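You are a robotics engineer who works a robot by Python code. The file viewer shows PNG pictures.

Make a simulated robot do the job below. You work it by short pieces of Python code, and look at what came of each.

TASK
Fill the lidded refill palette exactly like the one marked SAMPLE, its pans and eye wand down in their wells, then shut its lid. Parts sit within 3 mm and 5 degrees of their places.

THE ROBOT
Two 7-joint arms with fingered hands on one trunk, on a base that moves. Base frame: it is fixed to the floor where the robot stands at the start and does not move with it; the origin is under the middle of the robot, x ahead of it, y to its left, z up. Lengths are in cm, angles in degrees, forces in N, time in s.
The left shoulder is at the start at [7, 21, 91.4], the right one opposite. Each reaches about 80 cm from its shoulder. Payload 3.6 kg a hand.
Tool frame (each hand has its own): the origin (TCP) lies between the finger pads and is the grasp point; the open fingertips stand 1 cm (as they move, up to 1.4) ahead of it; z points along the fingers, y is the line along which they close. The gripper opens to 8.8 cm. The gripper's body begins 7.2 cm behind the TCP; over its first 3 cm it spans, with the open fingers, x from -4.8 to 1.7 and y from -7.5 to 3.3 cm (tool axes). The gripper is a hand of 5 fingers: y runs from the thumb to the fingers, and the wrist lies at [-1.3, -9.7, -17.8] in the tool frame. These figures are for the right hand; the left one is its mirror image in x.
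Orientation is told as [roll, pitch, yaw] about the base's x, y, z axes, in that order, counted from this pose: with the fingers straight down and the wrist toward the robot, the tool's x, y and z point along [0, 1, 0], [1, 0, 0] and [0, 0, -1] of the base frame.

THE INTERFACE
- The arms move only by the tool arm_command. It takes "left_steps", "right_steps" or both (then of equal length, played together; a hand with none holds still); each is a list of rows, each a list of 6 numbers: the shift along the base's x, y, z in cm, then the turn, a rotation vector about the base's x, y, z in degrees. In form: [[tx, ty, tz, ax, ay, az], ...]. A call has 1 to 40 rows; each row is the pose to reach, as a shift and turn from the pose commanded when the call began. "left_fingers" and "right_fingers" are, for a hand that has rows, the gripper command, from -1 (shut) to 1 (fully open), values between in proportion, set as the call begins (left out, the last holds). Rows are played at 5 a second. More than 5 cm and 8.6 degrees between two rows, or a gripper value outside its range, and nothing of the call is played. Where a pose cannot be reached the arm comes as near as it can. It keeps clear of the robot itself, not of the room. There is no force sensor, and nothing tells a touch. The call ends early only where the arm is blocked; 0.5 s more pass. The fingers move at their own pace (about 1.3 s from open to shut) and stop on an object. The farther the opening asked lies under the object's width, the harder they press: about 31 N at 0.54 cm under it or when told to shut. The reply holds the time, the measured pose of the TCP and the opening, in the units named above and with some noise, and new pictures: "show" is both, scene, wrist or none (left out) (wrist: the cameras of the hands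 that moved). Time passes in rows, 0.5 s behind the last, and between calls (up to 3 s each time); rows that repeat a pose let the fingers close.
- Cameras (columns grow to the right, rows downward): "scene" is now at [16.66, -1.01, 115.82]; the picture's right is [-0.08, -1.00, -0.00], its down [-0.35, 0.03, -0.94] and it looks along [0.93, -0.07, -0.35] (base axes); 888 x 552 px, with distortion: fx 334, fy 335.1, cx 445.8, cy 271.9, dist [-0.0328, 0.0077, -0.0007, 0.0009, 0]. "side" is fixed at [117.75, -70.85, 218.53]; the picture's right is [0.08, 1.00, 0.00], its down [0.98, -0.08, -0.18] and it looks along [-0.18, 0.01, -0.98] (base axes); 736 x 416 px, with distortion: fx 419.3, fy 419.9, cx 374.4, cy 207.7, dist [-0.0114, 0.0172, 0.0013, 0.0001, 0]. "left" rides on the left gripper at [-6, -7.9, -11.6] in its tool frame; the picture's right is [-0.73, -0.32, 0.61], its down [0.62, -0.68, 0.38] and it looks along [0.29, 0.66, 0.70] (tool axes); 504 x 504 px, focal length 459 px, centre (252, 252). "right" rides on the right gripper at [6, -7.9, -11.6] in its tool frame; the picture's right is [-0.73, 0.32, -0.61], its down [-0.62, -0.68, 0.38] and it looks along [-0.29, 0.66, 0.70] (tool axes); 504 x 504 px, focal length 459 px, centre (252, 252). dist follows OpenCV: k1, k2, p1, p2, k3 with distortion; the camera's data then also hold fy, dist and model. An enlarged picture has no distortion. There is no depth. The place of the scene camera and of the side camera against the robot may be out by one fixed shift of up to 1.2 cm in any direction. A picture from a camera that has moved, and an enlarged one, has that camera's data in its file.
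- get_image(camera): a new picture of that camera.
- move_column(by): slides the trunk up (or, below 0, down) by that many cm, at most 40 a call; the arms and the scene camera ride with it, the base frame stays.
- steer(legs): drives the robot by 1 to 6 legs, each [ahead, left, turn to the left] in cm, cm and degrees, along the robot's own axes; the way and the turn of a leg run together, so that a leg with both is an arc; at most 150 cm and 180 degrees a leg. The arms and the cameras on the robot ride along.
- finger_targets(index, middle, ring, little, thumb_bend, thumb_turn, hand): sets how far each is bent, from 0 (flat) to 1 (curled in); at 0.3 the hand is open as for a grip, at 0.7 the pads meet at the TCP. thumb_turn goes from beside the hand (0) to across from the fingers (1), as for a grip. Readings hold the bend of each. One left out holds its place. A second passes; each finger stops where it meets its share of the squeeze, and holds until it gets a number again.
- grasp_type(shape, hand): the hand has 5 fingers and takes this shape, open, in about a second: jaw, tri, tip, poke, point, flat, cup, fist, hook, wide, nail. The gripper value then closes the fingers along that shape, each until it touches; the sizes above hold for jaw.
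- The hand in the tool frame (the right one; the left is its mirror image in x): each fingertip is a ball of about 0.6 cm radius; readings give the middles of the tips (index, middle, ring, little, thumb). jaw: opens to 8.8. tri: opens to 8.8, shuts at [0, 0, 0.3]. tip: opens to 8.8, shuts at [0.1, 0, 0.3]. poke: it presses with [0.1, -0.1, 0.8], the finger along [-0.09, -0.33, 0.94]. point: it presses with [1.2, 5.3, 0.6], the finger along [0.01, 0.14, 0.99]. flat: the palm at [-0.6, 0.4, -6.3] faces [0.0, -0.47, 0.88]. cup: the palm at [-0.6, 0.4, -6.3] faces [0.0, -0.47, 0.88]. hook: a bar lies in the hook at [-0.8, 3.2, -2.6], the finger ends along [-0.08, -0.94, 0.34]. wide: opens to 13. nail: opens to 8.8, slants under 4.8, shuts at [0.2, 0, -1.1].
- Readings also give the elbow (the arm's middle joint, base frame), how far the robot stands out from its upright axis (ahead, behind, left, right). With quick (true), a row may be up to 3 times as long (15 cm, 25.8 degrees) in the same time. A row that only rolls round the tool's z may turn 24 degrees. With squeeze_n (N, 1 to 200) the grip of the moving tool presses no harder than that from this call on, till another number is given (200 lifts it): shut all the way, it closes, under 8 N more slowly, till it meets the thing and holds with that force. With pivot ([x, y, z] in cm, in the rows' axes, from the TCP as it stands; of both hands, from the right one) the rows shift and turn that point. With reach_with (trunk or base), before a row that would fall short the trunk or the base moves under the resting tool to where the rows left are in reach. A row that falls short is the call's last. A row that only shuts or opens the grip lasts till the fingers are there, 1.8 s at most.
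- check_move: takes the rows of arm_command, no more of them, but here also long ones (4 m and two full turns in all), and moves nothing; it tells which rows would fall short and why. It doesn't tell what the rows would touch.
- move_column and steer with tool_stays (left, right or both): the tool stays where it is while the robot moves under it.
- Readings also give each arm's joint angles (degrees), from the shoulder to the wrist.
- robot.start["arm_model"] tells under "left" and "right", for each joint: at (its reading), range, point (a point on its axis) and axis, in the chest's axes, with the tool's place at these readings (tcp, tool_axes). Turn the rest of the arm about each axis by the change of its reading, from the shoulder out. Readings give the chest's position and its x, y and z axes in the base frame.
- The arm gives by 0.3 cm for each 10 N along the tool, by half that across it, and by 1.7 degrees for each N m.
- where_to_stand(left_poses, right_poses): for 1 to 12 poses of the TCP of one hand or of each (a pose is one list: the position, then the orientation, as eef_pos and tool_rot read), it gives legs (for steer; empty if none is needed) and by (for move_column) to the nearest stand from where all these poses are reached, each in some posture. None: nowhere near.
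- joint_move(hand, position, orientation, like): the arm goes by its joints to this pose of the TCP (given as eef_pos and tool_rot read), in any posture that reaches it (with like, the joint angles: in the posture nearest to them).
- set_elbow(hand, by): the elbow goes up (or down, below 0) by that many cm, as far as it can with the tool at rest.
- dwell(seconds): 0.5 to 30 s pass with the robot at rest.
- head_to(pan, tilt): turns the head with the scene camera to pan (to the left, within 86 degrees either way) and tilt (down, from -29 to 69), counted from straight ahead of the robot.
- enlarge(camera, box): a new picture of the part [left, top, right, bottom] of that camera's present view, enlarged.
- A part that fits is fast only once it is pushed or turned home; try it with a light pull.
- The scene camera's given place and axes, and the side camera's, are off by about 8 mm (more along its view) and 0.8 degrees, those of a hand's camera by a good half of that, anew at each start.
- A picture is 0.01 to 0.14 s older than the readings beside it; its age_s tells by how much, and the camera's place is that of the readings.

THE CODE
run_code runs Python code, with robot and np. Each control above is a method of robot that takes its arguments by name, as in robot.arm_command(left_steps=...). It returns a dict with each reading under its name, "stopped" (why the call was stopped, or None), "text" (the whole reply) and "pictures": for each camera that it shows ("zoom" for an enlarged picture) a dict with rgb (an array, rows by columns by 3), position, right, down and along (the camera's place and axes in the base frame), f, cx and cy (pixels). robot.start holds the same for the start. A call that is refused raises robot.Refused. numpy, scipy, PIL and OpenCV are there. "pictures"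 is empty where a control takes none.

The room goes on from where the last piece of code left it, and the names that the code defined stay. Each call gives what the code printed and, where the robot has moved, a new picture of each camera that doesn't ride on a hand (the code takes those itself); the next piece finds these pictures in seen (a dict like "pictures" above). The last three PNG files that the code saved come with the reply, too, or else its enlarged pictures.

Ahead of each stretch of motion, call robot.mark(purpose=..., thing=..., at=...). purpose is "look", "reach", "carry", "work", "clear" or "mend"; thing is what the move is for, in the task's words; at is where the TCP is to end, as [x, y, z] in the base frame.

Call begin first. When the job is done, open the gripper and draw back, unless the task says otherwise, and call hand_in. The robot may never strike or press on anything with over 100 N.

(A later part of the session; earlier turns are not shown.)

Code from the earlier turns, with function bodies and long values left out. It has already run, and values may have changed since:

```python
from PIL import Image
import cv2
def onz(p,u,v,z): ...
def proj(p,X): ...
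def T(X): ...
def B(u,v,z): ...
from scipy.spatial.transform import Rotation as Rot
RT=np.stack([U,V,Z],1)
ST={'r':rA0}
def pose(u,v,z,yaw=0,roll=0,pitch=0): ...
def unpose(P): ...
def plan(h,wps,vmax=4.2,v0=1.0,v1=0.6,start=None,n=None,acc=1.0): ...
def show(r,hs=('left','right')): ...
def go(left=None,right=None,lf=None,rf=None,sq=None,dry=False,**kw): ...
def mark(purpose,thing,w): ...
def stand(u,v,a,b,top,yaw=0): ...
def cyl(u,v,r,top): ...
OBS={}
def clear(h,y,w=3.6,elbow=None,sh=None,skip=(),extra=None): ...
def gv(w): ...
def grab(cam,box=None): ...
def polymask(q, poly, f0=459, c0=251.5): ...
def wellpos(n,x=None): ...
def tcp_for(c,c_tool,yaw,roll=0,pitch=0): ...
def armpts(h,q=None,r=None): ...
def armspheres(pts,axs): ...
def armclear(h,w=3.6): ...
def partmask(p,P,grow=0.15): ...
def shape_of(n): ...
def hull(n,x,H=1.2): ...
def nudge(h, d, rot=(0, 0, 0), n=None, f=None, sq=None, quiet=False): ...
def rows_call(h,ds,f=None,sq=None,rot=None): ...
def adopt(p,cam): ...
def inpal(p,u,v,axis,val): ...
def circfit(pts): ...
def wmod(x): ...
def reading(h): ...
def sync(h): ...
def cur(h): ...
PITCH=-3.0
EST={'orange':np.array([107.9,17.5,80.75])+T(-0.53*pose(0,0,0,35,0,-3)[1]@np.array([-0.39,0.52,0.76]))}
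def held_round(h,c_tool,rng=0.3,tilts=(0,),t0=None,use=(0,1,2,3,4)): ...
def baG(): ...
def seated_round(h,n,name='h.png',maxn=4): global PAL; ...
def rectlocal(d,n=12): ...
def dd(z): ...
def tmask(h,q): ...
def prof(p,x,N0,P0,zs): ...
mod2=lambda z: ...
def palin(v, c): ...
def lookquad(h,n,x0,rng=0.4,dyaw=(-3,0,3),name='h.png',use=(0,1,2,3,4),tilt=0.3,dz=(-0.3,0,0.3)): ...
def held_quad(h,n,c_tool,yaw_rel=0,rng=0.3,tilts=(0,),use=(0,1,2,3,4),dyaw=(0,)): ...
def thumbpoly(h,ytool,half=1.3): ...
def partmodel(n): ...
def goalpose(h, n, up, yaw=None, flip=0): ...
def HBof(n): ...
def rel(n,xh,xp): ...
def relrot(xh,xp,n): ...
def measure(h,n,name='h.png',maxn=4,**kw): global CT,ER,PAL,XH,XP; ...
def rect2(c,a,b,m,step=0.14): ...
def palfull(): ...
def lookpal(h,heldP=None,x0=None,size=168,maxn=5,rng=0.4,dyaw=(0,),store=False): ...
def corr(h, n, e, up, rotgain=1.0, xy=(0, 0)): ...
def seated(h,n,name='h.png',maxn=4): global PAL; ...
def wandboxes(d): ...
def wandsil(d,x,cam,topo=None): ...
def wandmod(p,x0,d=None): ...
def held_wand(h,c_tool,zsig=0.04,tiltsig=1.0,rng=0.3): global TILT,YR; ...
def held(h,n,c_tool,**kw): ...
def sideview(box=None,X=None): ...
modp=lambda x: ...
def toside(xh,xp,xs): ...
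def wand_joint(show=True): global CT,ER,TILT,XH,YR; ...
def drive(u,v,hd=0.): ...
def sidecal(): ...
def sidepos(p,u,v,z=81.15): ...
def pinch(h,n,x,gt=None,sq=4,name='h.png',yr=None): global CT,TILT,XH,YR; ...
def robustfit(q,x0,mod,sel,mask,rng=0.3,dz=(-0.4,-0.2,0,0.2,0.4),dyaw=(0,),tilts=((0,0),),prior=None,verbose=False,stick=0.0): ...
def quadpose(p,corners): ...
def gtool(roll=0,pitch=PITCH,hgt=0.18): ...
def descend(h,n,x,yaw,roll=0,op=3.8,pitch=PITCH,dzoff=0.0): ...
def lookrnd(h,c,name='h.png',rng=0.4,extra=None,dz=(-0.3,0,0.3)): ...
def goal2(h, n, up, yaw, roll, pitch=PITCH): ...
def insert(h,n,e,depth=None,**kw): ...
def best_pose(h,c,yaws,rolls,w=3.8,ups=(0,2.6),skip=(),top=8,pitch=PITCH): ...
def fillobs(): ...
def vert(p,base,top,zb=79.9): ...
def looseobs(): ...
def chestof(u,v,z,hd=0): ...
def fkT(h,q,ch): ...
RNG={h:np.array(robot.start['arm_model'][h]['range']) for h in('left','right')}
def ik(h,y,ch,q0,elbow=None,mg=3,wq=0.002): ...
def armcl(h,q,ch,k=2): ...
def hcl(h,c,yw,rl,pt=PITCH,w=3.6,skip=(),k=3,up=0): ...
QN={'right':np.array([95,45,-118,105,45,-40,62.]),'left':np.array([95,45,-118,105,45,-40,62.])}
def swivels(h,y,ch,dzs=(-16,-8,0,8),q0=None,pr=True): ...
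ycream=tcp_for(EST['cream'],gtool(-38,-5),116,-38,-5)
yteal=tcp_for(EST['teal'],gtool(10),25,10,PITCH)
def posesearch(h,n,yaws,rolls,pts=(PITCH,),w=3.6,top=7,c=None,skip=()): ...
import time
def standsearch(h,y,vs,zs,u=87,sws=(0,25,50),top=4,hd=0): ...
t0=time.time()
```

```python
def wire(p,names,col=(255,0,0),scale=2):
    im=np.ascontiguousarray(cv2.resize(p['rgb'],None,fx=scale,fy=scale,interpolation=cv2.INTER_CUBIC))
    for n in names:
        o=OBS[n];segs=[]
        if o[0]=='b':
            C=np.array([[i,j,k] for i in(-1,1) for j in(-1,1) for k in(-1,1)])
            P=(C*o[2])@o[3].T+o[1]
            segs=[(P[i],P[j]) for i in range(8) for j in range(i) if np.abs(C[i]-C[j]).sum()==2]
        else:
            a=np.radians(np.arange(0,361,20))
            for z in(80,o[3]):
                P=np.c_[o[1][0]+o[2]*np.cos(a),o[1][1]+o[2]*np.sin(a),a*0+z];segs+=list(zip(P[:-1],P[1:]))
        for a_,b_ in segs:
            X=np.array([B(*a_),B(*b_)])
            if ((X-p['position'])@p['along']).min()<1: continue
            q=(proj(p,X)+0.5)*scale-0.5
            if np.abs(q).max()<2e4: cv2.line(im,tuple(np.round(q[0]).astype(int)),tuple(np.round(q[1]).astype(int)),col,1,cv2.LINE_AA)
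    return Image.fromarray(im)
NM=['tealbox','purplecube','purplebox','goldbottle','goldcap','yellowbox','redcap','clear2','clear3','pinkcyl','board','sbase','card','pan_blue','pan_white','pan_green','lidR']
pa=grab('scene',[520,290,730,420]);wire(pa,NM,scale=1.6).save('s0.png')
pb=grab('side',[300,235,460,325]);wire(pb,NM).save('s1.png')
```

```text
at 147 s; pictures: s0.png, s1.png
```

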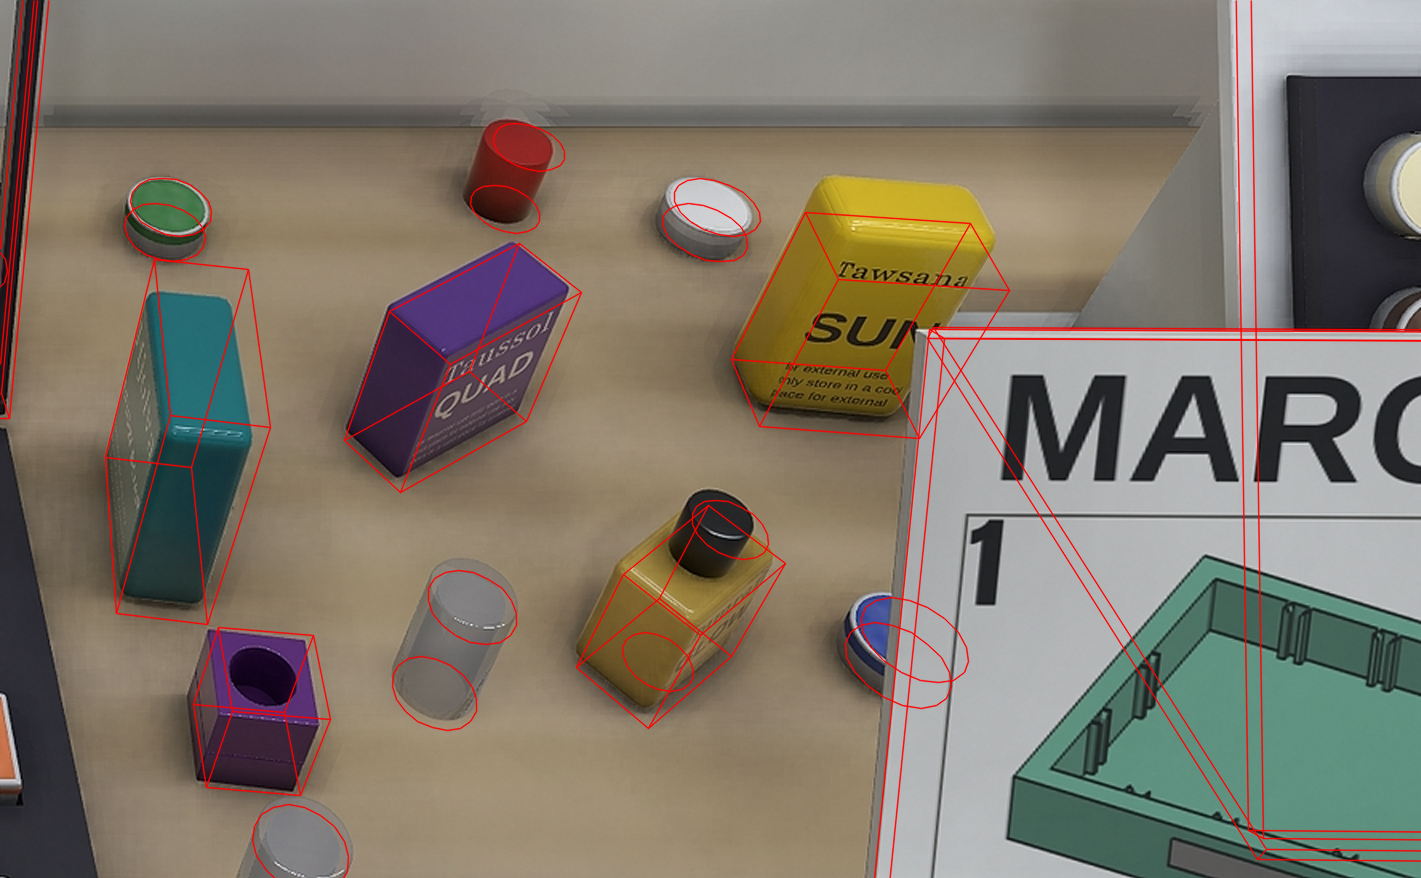

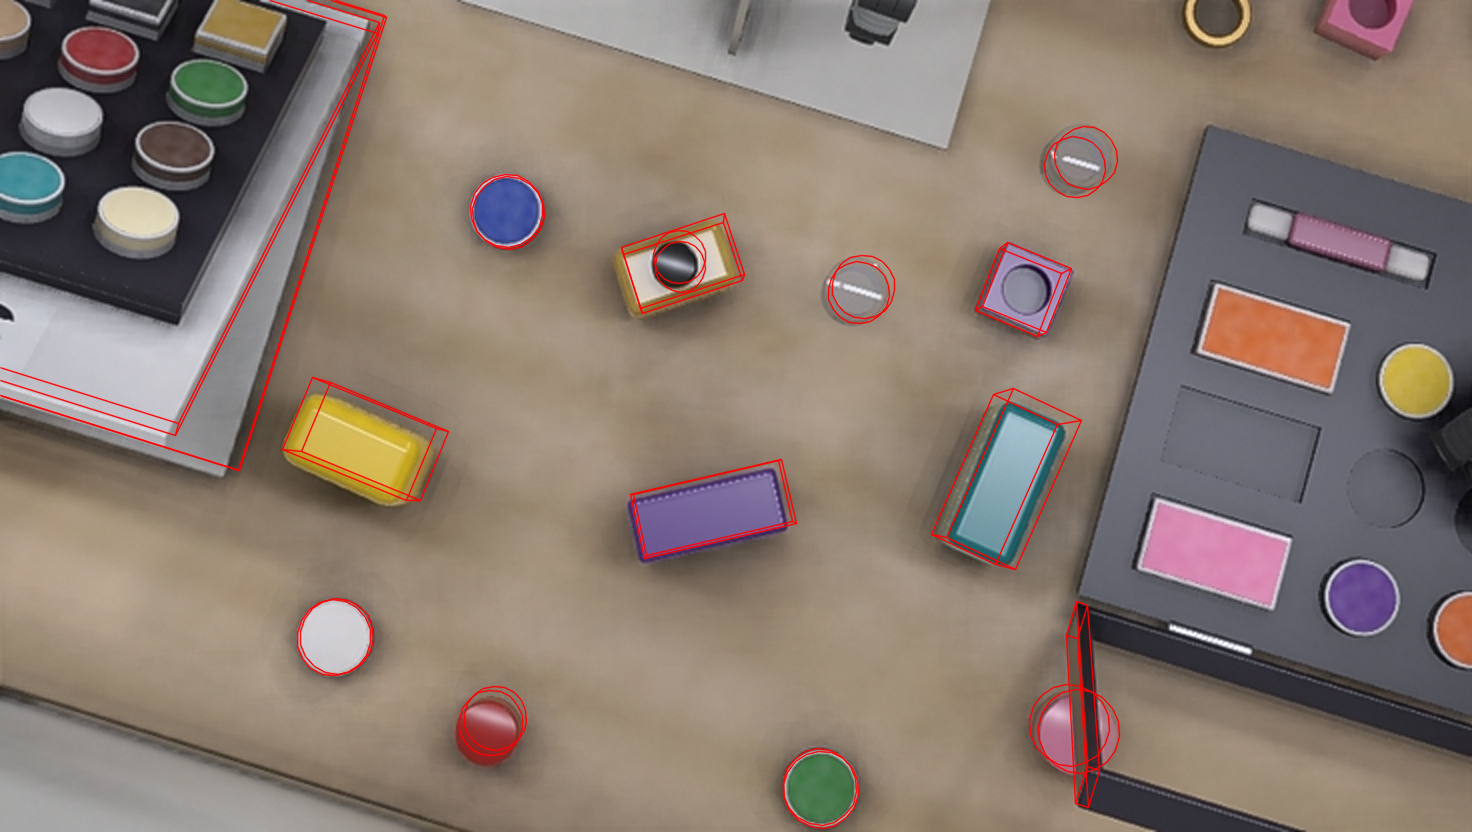

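```python
OBS['yellowbox']=stand(137.25,-34.3,2.5,4.6,87.8,-5);OBS['goldbottle']=stand(128.15,-25.6,2.3,3.9,84.8,35);OBS['goldcap']=cyl(128.15,-25.55,0.9,86.4);OBS['redcap']=cyl(145.35,-27.25,1.1,83.0)
OBS['sbase']=stand(131.2,-51.7,17.2,26,80.4)
posesearch('left','blue',range(-150,-69,5),range(-20,26,5),w=3.4,top=6)
for yw,rl in ((-110,0),(-120,0),(-125,0),(-130,0)): print(yw,rl,hcl('left',EST['blue'],yw,rl,w=3.4,skip=('pan_blue',),k=4))
yblue=tcp_for(EST['blue'],gtool(0),-120,0,PITCH)
for st in ((87,-50,125),(87,-58,125),(87,-64,125),(84,-58,122)):
    ch=chestof(*st);print(st,'right');swivels('right',ycream,ch,(0,25,50));print('   left');swivels('left',yblue,ch,(0,25,50))
```

```text
left blue
   (2.09, -150, 5, -3.0, [(2.09, 'goldbottle', 'thumb'), (2.23, 'board', 'curled'), (2.8, 'goldcap', 'thumb')])
   (1.7, -130, 0, -3.0, [(1.7, 'goldbottle', 'thumb'), (1.91, 'board', 'palm'), (2.52, 'goldcap', 'thumb')])
   (1.35, -110, -15, -3.0, [(1.35, 'goldbottle', 'thumb'), (1.4, 'yellowbox', 'palm'), (2.61, 'board', 'curled')])
   (0.96, -90, 20, -3.0, [(0.96, 'fin0', 'cam'), (1.05, 'goldbottle', 'thumb'), (2.21, 'goldcap', 'thumb')])
   (0.85, -110, 5, -3.0, [(0.85, 'goldbottle', 'thumb'), (1.63, 'goldcap', 'thumb'), (2.95, 'board', 'palm')])
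   (0.84, -80, -5, -3.0, [(0.84, 'goldbottle', 'thumb'), (1.43, 'fin0', 'cam'), (1.61, 'goldcap', 'thumb')])
-110 0 [(0.96, 'goldbottle', 'thumb'), (1.88, 'goldcap', 'thumb'), (2.73, 'board', 'palm'), (3.86, 'yellowbox', 'palm')]
-120 0 [(1.32, 'goldbottle', 'thumb'), (2.16, 'goldcap', 'thumb'), (2.26, 'board', 'palm'), (3.5, 'sample', 'palm')]
-125 0 [(1.52, 'goldbottle', 'thumb'), (2.08, 'board', 'palm'), (2.33, 'goldcap', 'thumb'), (3.29, 'sample', 'palm')]
-130 0 [(1.7, 'goldbottle', 'thumb'), (1.91, 'board', 'palm'), (2.52, 'goldcap', 'thumb'), (3.11, 'sample', 'palm')]
(87, -50, 125) right
  sw 0 L 55 err 0.0 [67, 27, -111, 59, -12, 34, 25] [(3.7, 'board', 'fore'), (5.2, 'wall', 'fore')] [120. -82. 113.]
  sw 25 L 55 err 0.0 [72, 25, -123, 59, 5, 33, 16] [(3.7, 'board', 'fore'), (5.2, 'wall', 'fore')] [121. -81. 115.]
  sw 50 L 55 err 0.0 [77, 21, -134, 59, 23, 35, 6] [(3.7, 'board', 'fore'), (5.2, 'wall', 'fore')] [122. -80. 116.]
   left
  sw 0 L 48 err 0.01 [58, 47, -92, 84, 115, -62, -100] [(3.5, 'card', 'fore'), (6.0, 'card', 'elbow')] [114.  -8. 113.]
  sw 25 L 48 err 0.01 [67, 46, -105, 84, 123, -57, -103] [(4.5, 'card', 'fore'), (6.7, 'card', 'elbow')] [115.  -9. 115.]
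  sw 50 L 48 err 0.01 [78, 43, -123, 84, 137, -50, -110] [(6.0, 'card', 'fore'), (8.2, 'card', 'elbow')] [117. -10. 118.]
(87, -58, 125) right
  sw 0 L 55 err 0.0 [68, 17, -115, 56, -8, 28, 28] [(3.7, 'board', 'fore'), (5.2, 'wall', 'fore')] [122. -85. 113.]
  sw 25 L 55 err 0.0 [72, 14, -124, 56, 8, 28, 18] [(3.7, 'board', 'fore'), (5.2, 'wall', 'fore')] [122. -84. 114.]
  sw 50 L 55 err 0.0 [76, 12, -134, 56, 25, 29, 8] [(3.7, 'board', 'fore'), (5.2, 'wall', 'fore')] [123. -83. 116.]
   left
  sw 0 L 50 err 0.0 [69, 52, -110, 79, -50, 62, 64] [(2.3, 'card', 'fore'), (5.4, 'card', 'elbow')] [113. -14. 117.]
  sw 25 L 50 err 0.0 [82, 47, -132, 79, -33, 55, 55] [(5.2, 'card', 'fore'), (7.7, 'card', 'elbow')] [116. -16. 120.]
  sw 50 L 50 err 0.0 [88, 43, -144, 79, -22, 52, 48] [(6.7, 'card', 'fore'), (9.3, 'card', 'elbow')] [118. -17. 122.]
(87, -64, 125) right
  sw 0 L 57 err 0.0 [69, 7, -118, 50, -3, 25, 28] [(3.7, 'board', 'fore'), (5.2, 'wall', 'fore')] [122. -86. 113.]
  sw 25 L 57 err 0.0 [71, 5, -125, 50, 11, 26, 21] [(3.7, 'board', 'fore'), (5.2, 'wall', 'fore')] [123. -85. 114.]
  sw 50 L 57 err 0.0 [74, 3, -133, 50, 25, 27, 13] [(3.7, 'board', 'fore'), (5.2, 'wall', 'fore')] [123. -84. 115.]
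   left
  sw 0 L 52 err 0.0 [69, 55, -110, 72, -47, 67, 55] [(1.6, 'card', 'fore'), (5.7, 'card', 'elbow')] [112. -19. 117.]
  sw 25 L 52 err 0.0 [81, 51, -131, 72, -33, 62, 48] [(4.2, 'card', 'fore'), (7.5, 'card', 'elbow')] [114. -20. 120.]
  sw 50 L 52 err 0.0 [87, 47, -144, 72, -22, 59, 42] [(5.7, 'card', 'fore'), (8.9, 'card', 'elbow')] [116. -22. 121.]
(84, -58, 122) right
  sw 0 L 57 err 0.0 [72, 14, -116, 51, -7, 33, 31] [(3.7, 'board', 'fore'), (5.2, 'wall', 'fore')] [120. -84. 112.]
  sw 25 L 57 err 0.0 [75, 12, -125, 51, 7, 33, 23] [(3.7, 'board', 'fore'), (5.2, 'wall', 'fore')] [120. -83. 113.]
  sw 50 L 57 err 0.0 [78, 10, -134, 51, 22, 34, 16] [(3.7, 'board', 'fore'), (5.2, 'wall', 'fore')] [121. -82. 114.]
   left
  sw 0 L 51 err 0.0 [75, 50, -112, 75, -47, 66, 64] [(0.9, 'card', 'fore'), (4.7, 'card', 'elbow')] [112. -15. 115.]
  sw 25 L 51 err 0.0 [86, 45, -133, 75, -30, 60, 56] [(3.8, 'card', 'fore'), (6.5, 'card', 'elbow')] [114. -17. 119.]
  sw 50 L 51 err 0.0 [92, 41, -144, 75, -20, 57, 50] [(5.2, 'card', 'fore'), (7.8, 'card', 'elbow')] [115. -18. 120.]
at 147 s; pictures: none, as the robot has not moved
```

```python
def yofq(h,q,ch):
    a,Ra,pts,axs=fkT(h,q,ch);return unpose((B(*a),RT@Ra))
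def track(h,Y,ch,q0,w=3.6,pr=False,skip=()):
    # follow rows with least joint motion; worst clearances of hand and arm
    q=np.array(q0,float);best={};Q=[]
    for i,y in enumerate(Y):
        q,er=ik(h,y,ch,q,mg=0.5);Q.append(q);cl,el=armcl(h,q,ch,3)
        for d,n,part in cl+[a for a in clear(h,y,w,skip=skip)[:4] if not(a[1] in('table','palette') and a[2] in('index','thumb'))]:
            if n not in best or d<best[n][0]:best[n]=(d,n,part,i)
        if pr or er>0.05: print(i,np.round(y,0),q.round(0),el,round(er,2))
    print(h,'worst',sorted(best.values())[:5],'end q',q.round(0).tolist(),el);return np.array(Q)
S2=chestof(87,-54,125.4)
yc=np.array(ycream)
Wr=[(137,-68,106,105,-25,-5),tuple(yc+[0,-6,9,0,0,0]),tuple(yc+[0,-2,4,0,0,0]),tuple(yc+[0,0,2.5,0,0,0]),tuple(yc)]
qr,er=ik('right',Wr[0],S2,np.array([85,30,-120,70,0,20,20.]));print(qr,er,armcl('right',qr,S2))
Y=plan('right',Wr[1:],start=np.array(Wr[0],float),vmax=2.5);Q=track('right',Y,S2,qr,3.4,pr=True,skip=('pan_cream',))
yb=np.array(tcp_for(EST['blue'],gtool(0),-125,0,PITCH))
Wl=[(127,-30,104,-115,0,-3),tuple(yb+[-0.3,0,8,0,0,0]),tuple(yb)]
ql,er=ik('left',Wl[0],S2,np.array([105,50,-130,95,130,-60,-90.]));print(ql,er,armcl('left',ql,S2))
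Y=plan('left',Wl[1:],start=np.array(Wl[0],float),vmax=3);Q=track('left',Y,S2,ql,3.4,pr=True,skip=('pan_blue',))
```

```text
[ 124.43   46.81 -144.    107.12  -14.46   28.73   66.3 ] 0.002227670721852381 ([(11.6, 'wall', 'fore'), (24.3, 'board', 'fore')], array([114., -96., 136.]))
0 [138. -68. 105. 106. -26.  -5.] [ 122.   47. -143.  106.  -15.   29.   64.] [114. -96. 135.] 0.0
1 [139. -68. 104. 107. -28.  -5.] [ 117.   47. -140.  103.  -14.   29.   60.] [115. -96. 134.] 0.0
2 [140. -67. 102. 109. -30.  -5.] [ 111.   46. -136.   99.  -14.   29.   55.] [116. -96. 132.] 0.0
3 [141. -67. 100. 111. -32.  -5.] [ 105.   45. -132.   95.  -13.   29.   49.] [117. -95. 130.] 0.0
4 [142. -66.  98. 113. -34.  -5.] [  99.   44. -128.   90.  -13.   30.   45.] [118. -94. 127.] 0.0
5 [143. -65.  96. 114. -36.  -5.] [  94.   42. -125.   86.  -12.   31.   40.] [119. -94. 125.] 0.0
6 [144. -64.  94. 115. -37.  -5.] [  89.   39. -122.   82.  -11.   31.   37.] [119. -93. 124.] 0.0
7 [144. -63.  92. 116. -38.  -5.] [  85.   37. -120.   78.  -11.   31.   34.] [120. -91. 122.] 0.0
8 [144. -62.  90. 116. -38.  -5.] [  81.   35. -119.   75.  -10.   31.   32.] [120. -90. 120.] 0.0
9 [144. -61.  88. 116. -38.  -5.] [  78.   32. -118.   72.  -10.   30.   30.] [121. -89. 119.] 0.0
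10 [144. -59.  86. 116. -38.  -5.] [  75.   29. -117.   69.  -10.   29.   29.] [121. -88. 117.] 0.0
11 [144. -58.  85. 116. -38.  -5.] [  73.   26. -116.   66.   -9.   29.   29.] [121. -86. 116.] 0.0
12 [144. -57.  83. 116. -38.  -5.] [  71.   23. -115.   62.   -9.   29.   27.] [121. -85. 115.] 0.0
13 [144. -57.  82. 116. -38.  -5.] [  68.   22. -114.   59.   -9.   30.   26.] [121. -84. 114.] 0.0
14 [144. -57.  81. 116. -38.  -5.] [  68.   21. -114.   57.   -9.   31.   25.] [121. -84. 113.] 0.0
right worst [(-0.38, 'board', 'index', 6), (2.69, 'sbase', 'index', 14), (2.79, 'wall', 'tips', 8), (3.09, 'sample', 'palm', 8), (5.72, 'lip0', 'cam', 10)] end q [68.0, 21.0, -114.0, 57.0, -9.0, 31.0, 25.0] [121. -84. 113.]
[ 112.66   64.53 -126.35  106.1   137.51  -68.63  -91.98] 0.0002544284967205885 ([(12.7, 'wall', 'fore'), (16.0, 'card', 'fore')], array([109.,  -6., 130.]))
0 [ 127.  -30.  103. -116.    0.   -3.] [ 111.   64. -126.  106.  137.  -68.  -93.] [109.  -6. 130.] 0.0
1 [ 127.  -31.  101. -118.    0.   -3.] [ 109.   62. -127.  104.  137.  -67.  -96.] [110.  -7. 129.] 0.0
2 [ 127.  -31.   99. -120.    0.   -3.] [ 105.   59. -127.  102.  137.  -65. -100.] [112.  -8. 128.] 0.0
3 [ 127.  -32.   96. -123.    0.   -3.] [ 101.   56. -127.  100.  137.  -63. -103.] [113.  -9. 127.] 0.0
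4 [ 128.  -32.   93. -124.    0.   -3.] [  96.   54. -127.   97.  137.  -62. -107.] [114. -10. 126.] 0.0
5 [ 128.  -32.   91. -125.    0.   -3.] [  92.   51. -127.   94.  137.  -60. -110.] [115. -10. 125.] 0.0
6 [ 128.  -32.   88. -125.    0.   -3.] [  88.   49. -127.   90.  137.  -58. -112.] [116. -11. 123.] 0.0
7 [ 128.  -32.   85. -125.    0.   -3.] [  84.   47. -126.   86.  138.  -57. -115.] [116. -12. 121.] 0.0
8 [ 128.  -32.   83. -125.    0.   -3.] [  81.   46. -126.   83.  139.  -56. -118.] [117. -13. 120.] 0.0
9 [ 128.  -32.   82. -125.    0.   -3.] [  79.   44. -125.   80.  139.  -56. -119.] [117. -13. 119.] 0.0
10 [ 128.  -32.   81. -125.    0.   -3.] [  78.   44. -125.   79.  139.  -56. -120.] [117. -13. 119.] 0.0
left worst [(1.5, 'goldbottle', 'thumb', 8), (2.08, 'board', 'palm', 9), (2.33, 'goldcap', 'thumb', 10), (3.28, 'sample', 'palm', 7), (5.6, 'card', 'fore', 10)] end q [78.0, 44.0, -125.0, 79.0, 139.0, -56.0, -120.0] [117. -13. 119.]
at 147 s; pictures: none, as the robot has not moved
```

```python
for z in (104,100,96,93,90,88,86,84,82.5):
    row=[]
    for v in (-56.6,-59,-62,-65,-68,-71,-74):
        a=[a for a in clear('right',(144.3,v,z,116,-38,-5),3.4,skip=('pan_cream','wall','table'))][0];row.append('%4.1f %-6s'%(a[0],a[1][:6]))
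    print(z,' '.join(row))
```

```text
104  6.5 board   6.5 board   6.5 board   6.5 board   6.6 board   7.8 board   9.0 palett
100  3.7 board   3.7 board   3.7 board   3.7 board   4.1 board   5.8 board   8.2 board 
96  1.1 board   1.1 board   1.1 board   1.1 board   2.7 board   5.1 board   7.8 board 
93 -0.5 board  -0.5 board  -0.5 board   0.5 board   2.9 board   5.5 board   8.2 board 
90 -0.1 board   0.4 board   1.1 board   1.9 board   3.8 board   6.2 board   8.6 lip2  
88 -0.2 board   1.2 board   2.3 board   3.1 board   4.6 board   6.4 pan_te  6.7 pan_te
86  0.6 board   2.0 board   3.5 board   4.3 board   5.0 pan_te  4.4 pan_te  4.9 pan_te
84  1.5 board   3.0 board   4.5 sbase   4.0 pan_te  3.5 pan_te  2.6 pan_te  3.3 pan_te
82.5  2.1 board   3.5 sbase   3.5 sbase   2.9 pan_te  2.6 pan_te  1.4 pan_te  2.4 pan_te
at 147 s; pictures: none, as the robot has not moved
```

```python
y=unpose(cur('left'));mark('clear','tan round pan',y[:3]+[0,0,12])
r=robot.move_column(by=12);ST['r']=r;show(r)
def chnow():
    r=ST['r'];c=T(r['chest position']);A=RT.T@Rot.from_matrix(np.array(r['chest axes']).T).as_matrix();return c,A
def jpath(h,q1,q0=None,ch=None,n=12):
    ch=ch or chnow();q0=np.array(ST['r'][h+'_joint angles'] if q0 is None else q0)
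    Y=np.array([yofq(h,q0+(q1-q0)*t,ch) for t in np.linspace(0,1,n+1)]);Y[:,3]=np.degrees(np.unwrap(np.radians(Y[:,3])));return Y
PR=(138,-72,104,105,-25,-5);PL=(127,-30,104,-115,0,-3)
qr,er=ik('right',PR,S2,np.array([105,45,-125,100,-14,28,60.]));print(qr,er,armcl('right',qr,S2))
ql,er=ik('left',PL,S2,np.array([110,60,-126,105,137,-65,-92.]));print(ql,er)
print(jpath('right',qr).round(0));print(jpath('left',ql).round(0))
```

```text
left [124.33   4.47  94.11 -49.66   0.12  -2.89] w 3.14 elbow [113.    38.92 124.57] q [91.6, 29.4, -118.5, 112.2, 41.1, -36.0, 61.4]
right [119.94 -22.28 130.01   5.5    0.35 -21.9 ] w 3.73 elbow [ 88.69 -46.36 130.11] q [150.2, 84.0, -108.3, 136.6, 80.6, -74.4, 50.6]
t 149.5 chest [ 78.25   4.93 125.2 ] stopped None
[ 117.74   53.36 -138.78  102.08  -22.2    34.84   66.55] 0.00044338291378425663 ([(10.6, 'wall', 'fore'), (25.2, 'board', 'fore')], array([113., -98., 133.]))
[ 112.49   64.59 -126.12  106.1   137.41  -68.69  -91.9 ] 6.903666078373792e-05
[[120. -22. 130.   5.   0. -22.]
 [124. -22. 131.   7.  -0. -29.]
 [127. -21. 132.  11.  -2. -35.]
 [130. -20. 132.  17.  -6. -40.]
 [132. -19. 132.  25. -13. -44.]
 [134. -17. 131.  37. -20. -46.]
 [136. -16. 130.  49. -28. -45.]
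 [136. -14. 127.  61. -35. -41.]
 [136. -12. 123.  72. -38. -36.]
 [135. -11. 119.  81. -39. -29.]
 [134. -11. 114.  89. -37. -21.]
 [132. -11. 109.  97. -32. -13.]
 [129. -13. 104. 105. -25.  -5.]]
[[ 124.    4.   94.  -50.    0.   -3.]
 [ 125.    8.   94.  -51.    5.    2.]
 [ 126.   12.   94.  -54.    9.    8.]
 [ 126.   16.   94.  -57.   10.   13.]
 [ 126.   19.   95.  -61.   10.   18.]
 [ 125.   22.   95.  -66.    8.   22.]
 [ 124.   24.   96.  -73.    5.   25.]
 [ 123.   26.   97.  -81.    1.   25.]
 [ 122.   28.   98.  -88.   -3.   23.]
 [ 121.   28.   99.  -96.   -6.   18.]
 [ 120.   29.  100. -103.   -7.   12.]
 [ 119.   29.  102. -109.   -5.    5.]
 [ 118.   29.  104. -115.   -0.   -3.]]
at 150 s; pictures: scene, side
```

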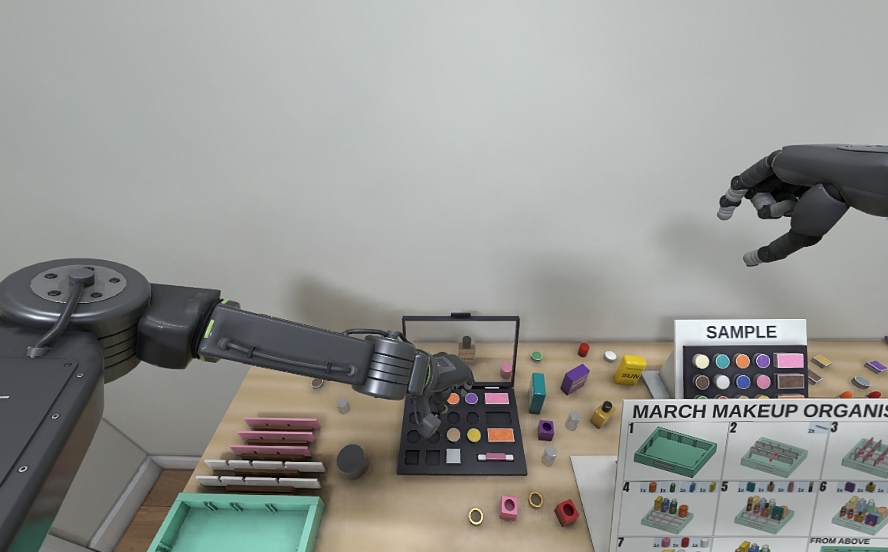

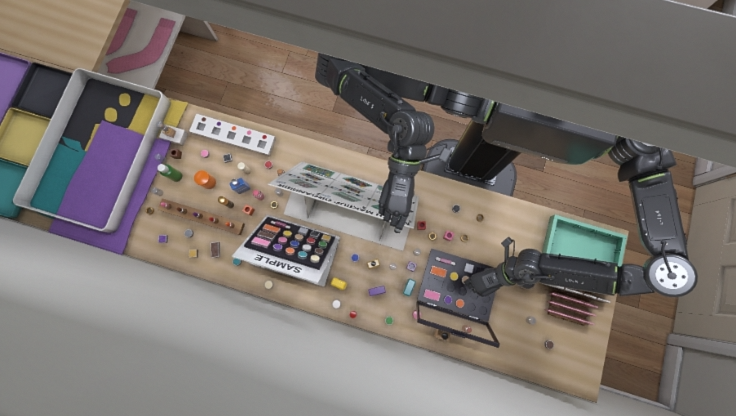

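```python
def shift(y,S_from,ch=None):
    ch=ch or chnow();y=np.array(y,float);y[:3]+=ch[0]-S_from[0];return tuple(y)
PR=(138,-72,107,105,-25,-5)
qr,er=ik('right',PR,S2,np.array([105,45,-125,100,-14,28,60.]))
WR=[(127,-20,129,15,-4,-34),(133,-15,124,58,-30,-36),(132,-12,115,88,-33,-20),shift(PR,S2)]
WL=[(125,14,97,-62,5,8),(122,25,100,-88,0,10),shift(PL,S2)]
Y=go(left=WL,right=WR,dry=True)
Q=track('right',Y['right'],chnow(),ST['r']['right_joint angles'],pr=True);Q=track('left',Y['left'],chnow(),ST['r']['left_joint angles'],pr=True)
CR=[(143.5,-69,98,114,-36,-5),(144.3,-67,90.5,116,-38,-5),(144.3,-62,86,116,-38,-5),(144.3,-57.8,83.5,116,-38,-5)]
Yall=go(left=WL+[shift(yb,S2)],right=WR+[shift(y,S2) for y in CR+[ycream]],dry=True)
```

```text
20 rows; every row is in reach
0 [121. -22. 130.   6.   0. -23.] [ 149.   84. -109.  136.   78.  -72.   50.] [ 89. -46. 130.] 0.0
1 [122. -22. 130.   8.  -1. -26.] [ 147.   83. -110.  136.   74.  -67.   50.] [ 89. -46. 130.] 0.0
2 [125. -21. 129.  11.  -2. -31.] [ 144.   82. -112.  135.   67.  -60.   52.] [ 90. -46. 130.] 0.0
3 [127. -20. 129.  17.  -5. -34.] [ 140.   80. -114.  132.   60.  -51.   51.] [ 91. -46. 131.] 0.0
4 [129. -19. 128.  25. -10. -35.] [ 137.   77. -116.  130.   57.  -44.   47.] [ 93. -45. 131.] 0.0
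5 [131. -18. 127.  33. -16. -35.] [ 135.   75. -117.  128.   54.  -39.   44.] [ 94. -45. 132.] 0.0
6 [132. -17. 126.  41. -22. -36.] [ 133.   74. -119.  126.   51.  -32.   40.] [ 94. -45. 132.] 0.0
7 [133. -16. 125.  50. -27. -36.] [ 131.   73. -120.  124.   49.  -25.   35.] [ 95. -45. 132.] 0.0
8 [133. -15. 124.  58. -30. -36.] [ 131.   72. -125.  122.   52.  -16.   27.] [ 95. -44. 132.] 0.0
9 [133. -14. 123.  65. -31. -35.] [ 142.   67. -142.  120.   56.   -3.   24.] [ 95. -43. 135.] 0.0
10 [133. -13. 121.  71. -32. -32.] [ 143.   63. -146.  117.   15.    5.   62.] [ 96. -43. 136.] 0.01
11 [133. -13. 119.  77. -32. -28.] [ 140.   61. -146.  114.   10.   10.   63.] [ 97. -42. 136.] 0.0
12 [132. -12. 117.  83. -33. -24.] [ 138.   59. -146.  112.    7.   15.   62.] [ 99. -41. 136.] 0.0
13 [132. -12. 115.  89. -33. -20.] [ 135.   57. -146.  110.    4.   20.   60.] [100. -41. 136.] 0.0
14 [131. -12. 113.  94. -32. -16.] [ 133.   55. -146.  107.    0.   25.   59.] [101. -40. 136.] 0.0
15 [131. -12. 111.  98. -30. -12.] [ 131.   53. -146.  105.   -4.   30.   60.] [102. -40. 136.] 0.0
16 [130. -13. 109. 101. -28.  -9.] [ 129.   52. -146.  104.   -8.   33.   61.] [102. -39. 136.] 0.0
17 [129. -13. 108. 103. -26.  -7.] [ 128.   51. -146.  103.  -11.   34.   62.] [103. -39. 136.] 0.0
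18 [129. -13. 107. 104. -25.  -6.] [ 127.   51. -146.  103.  -13.   36.   63.] [103. -39. 136.] 0.0
19 [129. -13. 107. 105. -25.  -5.] [ 127.   50. -146.  103.  -14.   36.   63.] [103. -39. 136.] 0.0
right worst [(6.88, 'card', 'cam', 19), (9.0, 'palette', 'tips', 0), (9.0, 'table', 'tips', 0), (13.94, 'lidT', 'tips', 19), (14.08, 'wall', 'tips', 8)] end q [127.0, 50.0, -146.0, 103.0, -14.0, 36.0, 63.0] [103. -39. 136.]
0 [124.   5.  94. -50.   1.  -2.] [  93.   29. -120.  112.   44.  -35.   59.] [113.  39. 125.] 0.0
1 [125.   6.  95. -51.   1.  -0.] [  96.   30. -122.  112.   48.  -34.   56.] [113.  39. 127.] 0.0
2 [125.   8.  95. -53.   2.   2.] [  99.   30. -125.  112.   53.  -33.   51.] [113.  39. 128.] 0.0
3 [125.   9.  96. -55.   4.   4.] [ 104.   31. -128.  112.   60.  -31.   44.] [112.  40. 130.] 0.0
4 [125.  12.  96. -59.   5.   7.] [ 108.   32. -132.  113.   70.  -29.   31.] [111.  41. 132.] 0.0
5 [125.  15.  97. -64.   5.   8.] [ 111.   36. -133.  113.   81.  -28.   14.] [110.  42. 132.] 0.0
6 [125.  18.  98. -69.   4.   9.] [ 110.   42. -132.  113.   93.  -31.   -6.] [108.  45. 132.] 0.0
7 [124.  20.  98. -74.   3.   9.] [ 109.   48. -129.  112.  101.  -36.  -21.] [107.  47. 131.] 0.0
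8 [123.  22.  99. -79.   1.  10.] [ 108.   52. -127.  111.  108.  -41.  -34.] [105.  49. 130.] 0.0
9 [123.  24. 100. -84.   0.  10.] [ 108.   55. -125.  111.  112.  -46.  -43.] [104.  50. 130.] 0.0
10 [122.  25. 100. -89.   0.  10.] [ 108.   57. -124.  111.  115.  -50.  -51.] [103.  51. 129.] 0.0
11 [121.  26. 101. -94.   0.   9.] [ 108.   60. -123.  110.  118.  -54.  -58.] [102.  51. 129.] 0.0
12 [121.  27. 101. -99.   0.   8.] [ 108.   62. -122.  110.  121.  -57.  -66.] [101.  52. 129.] 0.0
13 [ 120.   28.  102. -103.    0.    5.] [ 108.   64. -120.  109.  124.  -61.  -72.] [101.  52. 129.] 0.0
14 [ 119.   28.  103. -107.    0.    3.] [ 107.   65. -119.  109.  127.  -64.  -78.] [100.  53. 128.] 0.0
15 [ 119.   29.  103. -110.    0.    1.] [ 107.   66. -118.  108.  129.  -66.  -82.] [100.  53. 128.] 0.0
16 [ 119.   29.  103. -112.    0.   -0.] [ 106.   66. -118.  107.  131.  -68.  -85.] [100.  53. 128.] 0.0
17 [ 118.   29.  104. -113.    0.   -2.] [ 106.   66. -117.  107.  133.  -70.  -87.] [100.  53. 128.] 0.0
18 [ 118.   29.  104. -114.    0.   -3.] [ 106.   66. -117.  106.  134.  -71.  -89.] [100.  53. 128.] 0.0
19 [ 118.   29.  104. -115.    0.   -3.] [ 106.   66. -117.  106.  134.  -71.  -89.] [100.  53. 128.] 0.0
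left worst [(9.0, 'palette', 'tips', 0), (9.0, 'table', 'tips', 0), (10.38, 'lidT', 'curled', 3), (10.66, 'lidL', 'curled', 5), (11.39, 'lidwin', 'curled', 2)] end q [106.0, 66.0, -117.0, 106.0, 134.0, -71.0, -89.0] [100.  53. 128.]
28 rows; every row is in reach
at 150 s; pictures: scene, side
```

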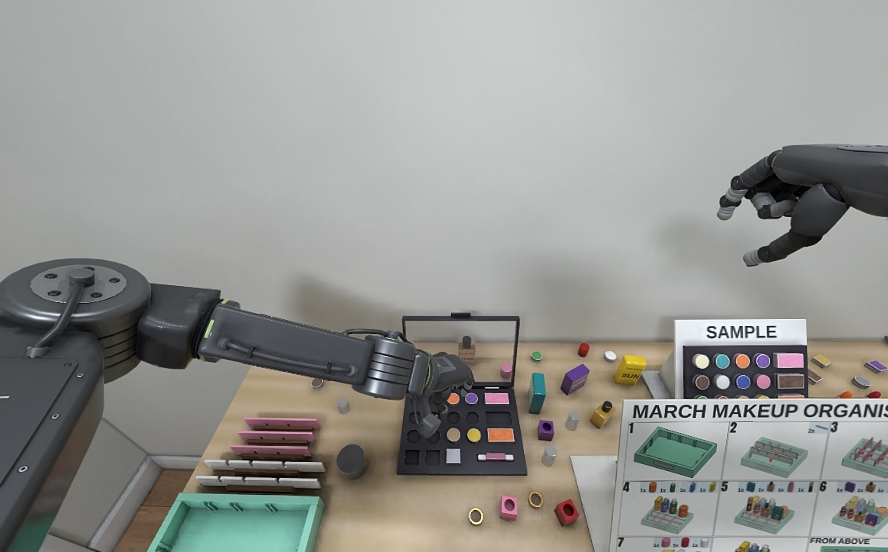

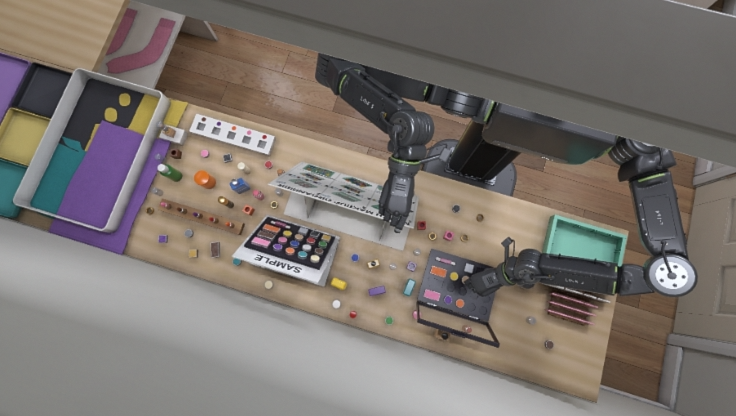

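```python
WR=[tuple(y) for y in jpath('right',qr,n=8)[1:-1]]+[shift(PR,S2)]
Y=go(left=WL,right=WR,dry=True,vmax=4.6)
Q=track('right',Y['right'],chnow(),ST['r']['right_joint angles']);print(Q.round(0)[::2])
mark('reach','cream round pan (right hand) and blue round pan (left hand)',ycream)
r=go(left=WL,right=WR,lf=gv(3.5),rf=gv(3.5),vmax=4.6)
```

```text
20 rows; every row is in reach
right worst [(6.88, 'card', 'cam', 19), (9.0, 'palette', 'tips', 0), (9.0, 'table', 'tips', 0), (11.89, 'wall', 'tips', 8), (13.94, 'lidT', 'tips', 19)] end q [127.0, 50.0, -146.0, 103.0, -14.0, 36.0, 63.0] [103. -39. 136.]
[[ 149.   83. -109.  136.   79.  -72.   50.]
 [ 146.   81. -111.  133.   69.  -62.   53.]
 [ 139.   76. -113.  128.   53.  -45.   55.]
 [ 133.   72. -114.  122.   41.  -29.   53.]
 [ 126.   69. -116.  118.   33.  -14.   48.]
 [ 133.   63. -131.  114.   31.    2.   44.]
 [ 135.   56. -143.  110.   24.   15.   43.]
 [ 132.   52. -146.  107.    8.   25.   52.]
 [ 129.   51. -146.  104.   -6.   32.   59.]
 [ 127.   50. -146.  103.  -13.   35.   62.]]
left [ 118.     29.11  103.8  -115.06   -0.34   -3.31] w 3.42 elbow [ 99.21  53.51 127.47] q [105.0, 66.6, -116.2, 106.2, 133.9, -71.6, -89.1]
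right [129.05 -12.87 106.74 105.25 -24.94  -5.15] w 3.59 elbow [102.68 -38.61 135.63] q [127.0, 50.7, -146.2, 103.5, -14.2, 35.8, 63.3]
t 154.6 chest [ 78.29   5.05 125.21] stopped None
at 155 s; pictures: scene, side
```

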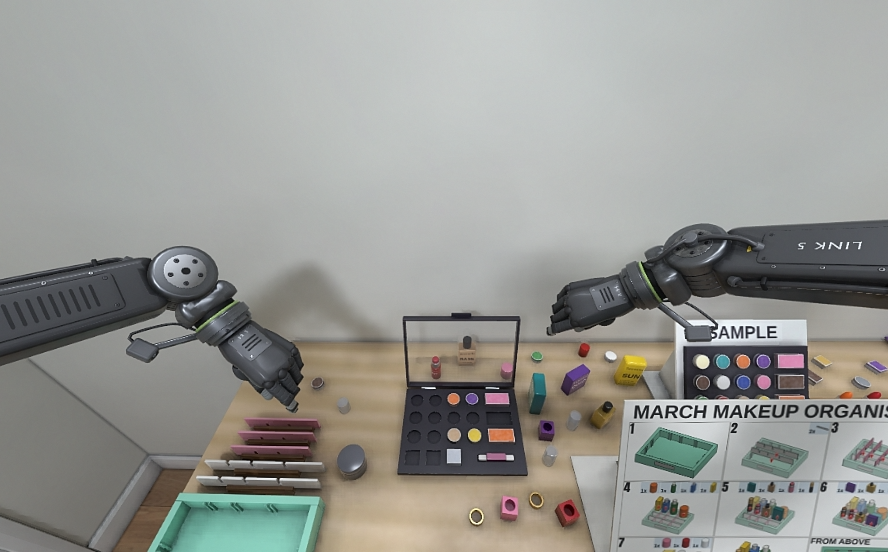

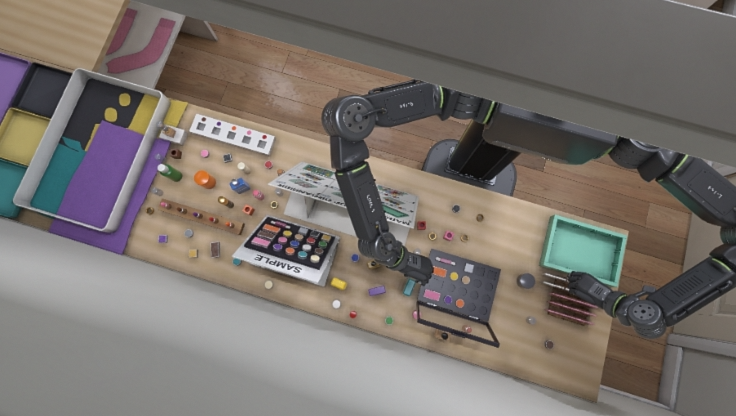

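```python
p=grab('side',[400,110,560,200]);Image.fromarray(p['rgb']).resize((1472,832),Image.LANCZOS).save('s0.png');pcol=p
```

```text
at 155 s; pictures: s0.png
```

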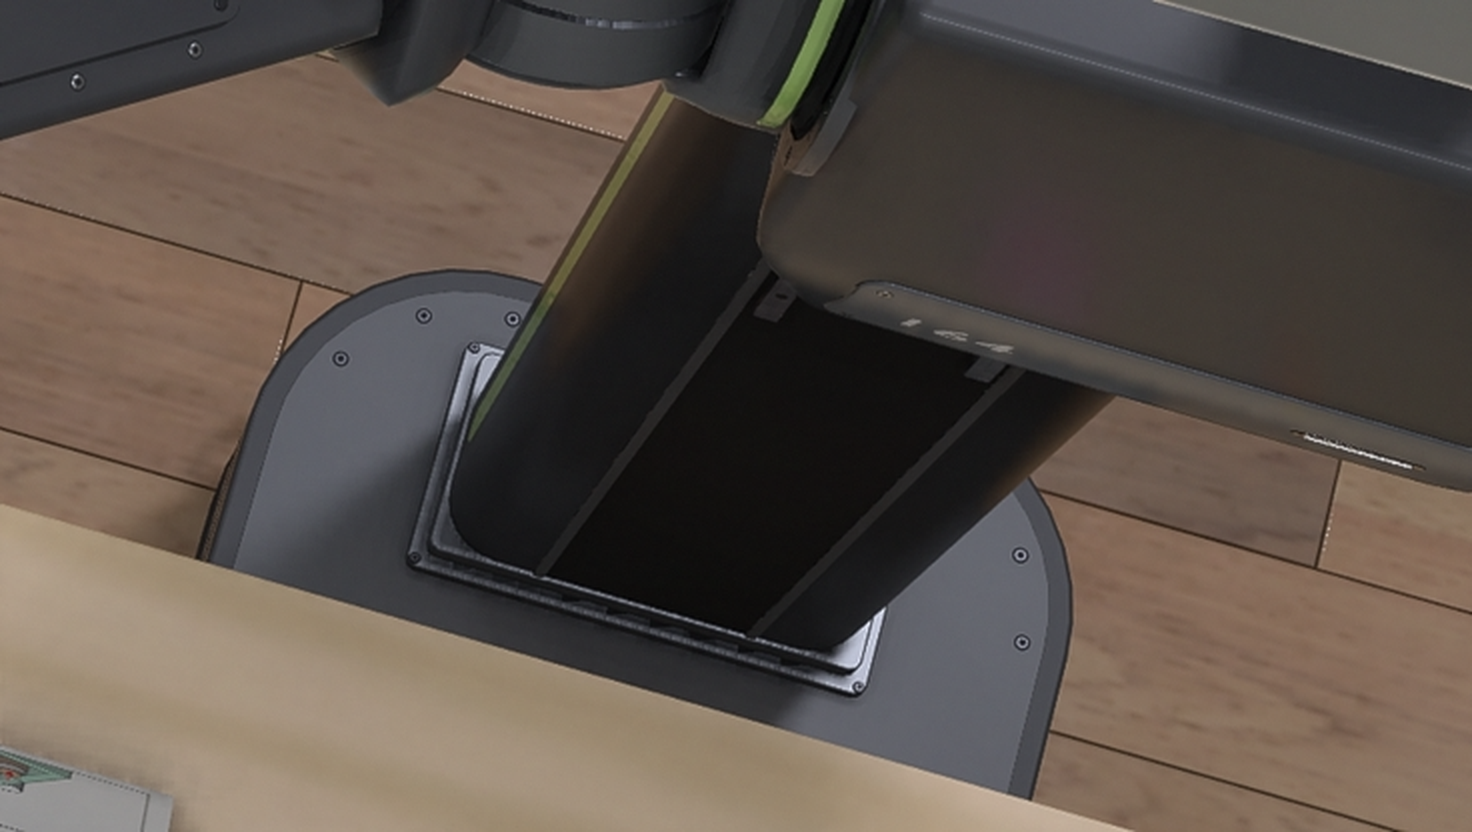

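```python
print(T(onz(pcol,320,302,26)))
r=drive(86.7,-54);show(r)
```

```text
[71.88  4.84 26.  ]
leg [8.62, -59.06, -0.08] base [ 86.54 -54.97   0.  ] -0.11 t 158.3 None
left [ 126.66  -31.14  103.78 -115.26   -0.17   -3.34] w 3.42 elbow [108.05  -6.71 127.81] q [105.0, 66.6, -116.2, 106.2, 133.9, -71.6, -89.1]
right [137.46 -73.12 106.69 105.05 -24.94  -5.04] w 3.59 elbow [111.29 -98.85 135.82] q [127.0, 50.9, -146.2, 103.6, -14.3, 35.9, 63.2]
t 158.3 chest [ 86.79 -54.97 125.19] stopped None
at 158 s; pictures: scene, side
```

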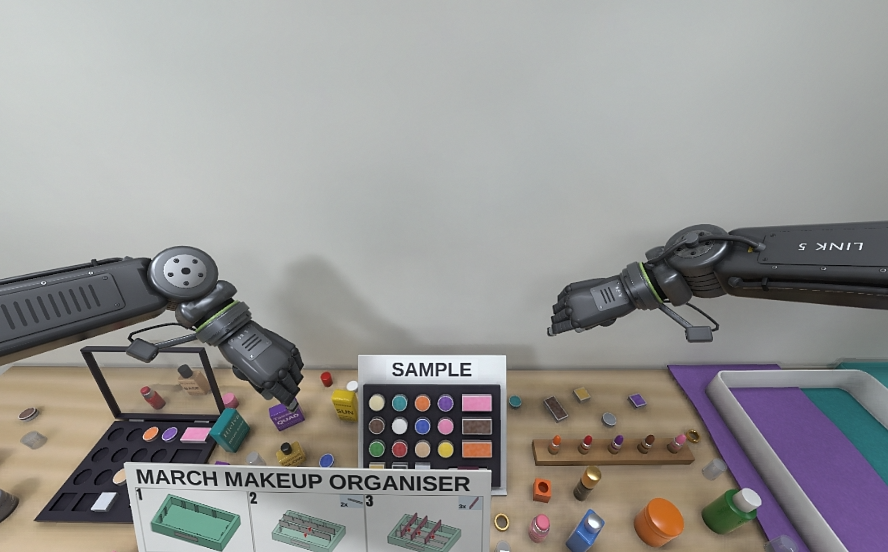

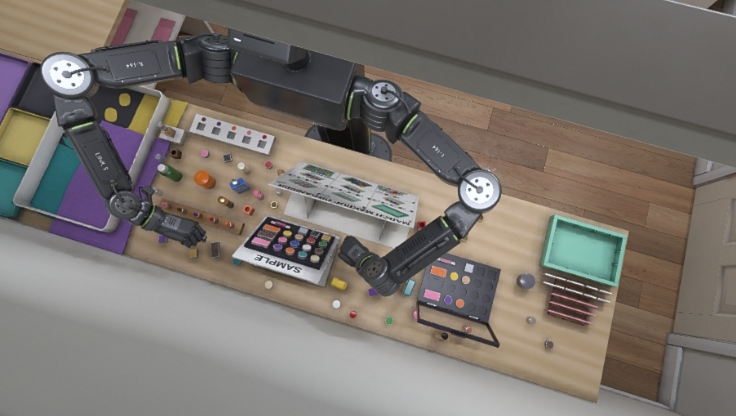

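```python
ALL=[n for n in OBS if n not in('table','wall')]
pa=grab('scene',[470,350,790,549]);wire(pa,ALL,scale=1.6).save('s0.png')
pb=grab('scene',[330,345,530,470]);wire(pb,['board','pan_teal'],scale=1.5).save('s1.png')
pr_=grab('right');pl_=grab('left')
a=wire(pr_,ALL+['table'],scale=1.5);b=wire(pl_,ALL+['table'],scale=1.5);Image.fromarray(np.hstack([np.array(b),np.array(a)])).save('s2.png')
```

```text
at 158 s; pictures: s0.png, s1.png, s2.png
```

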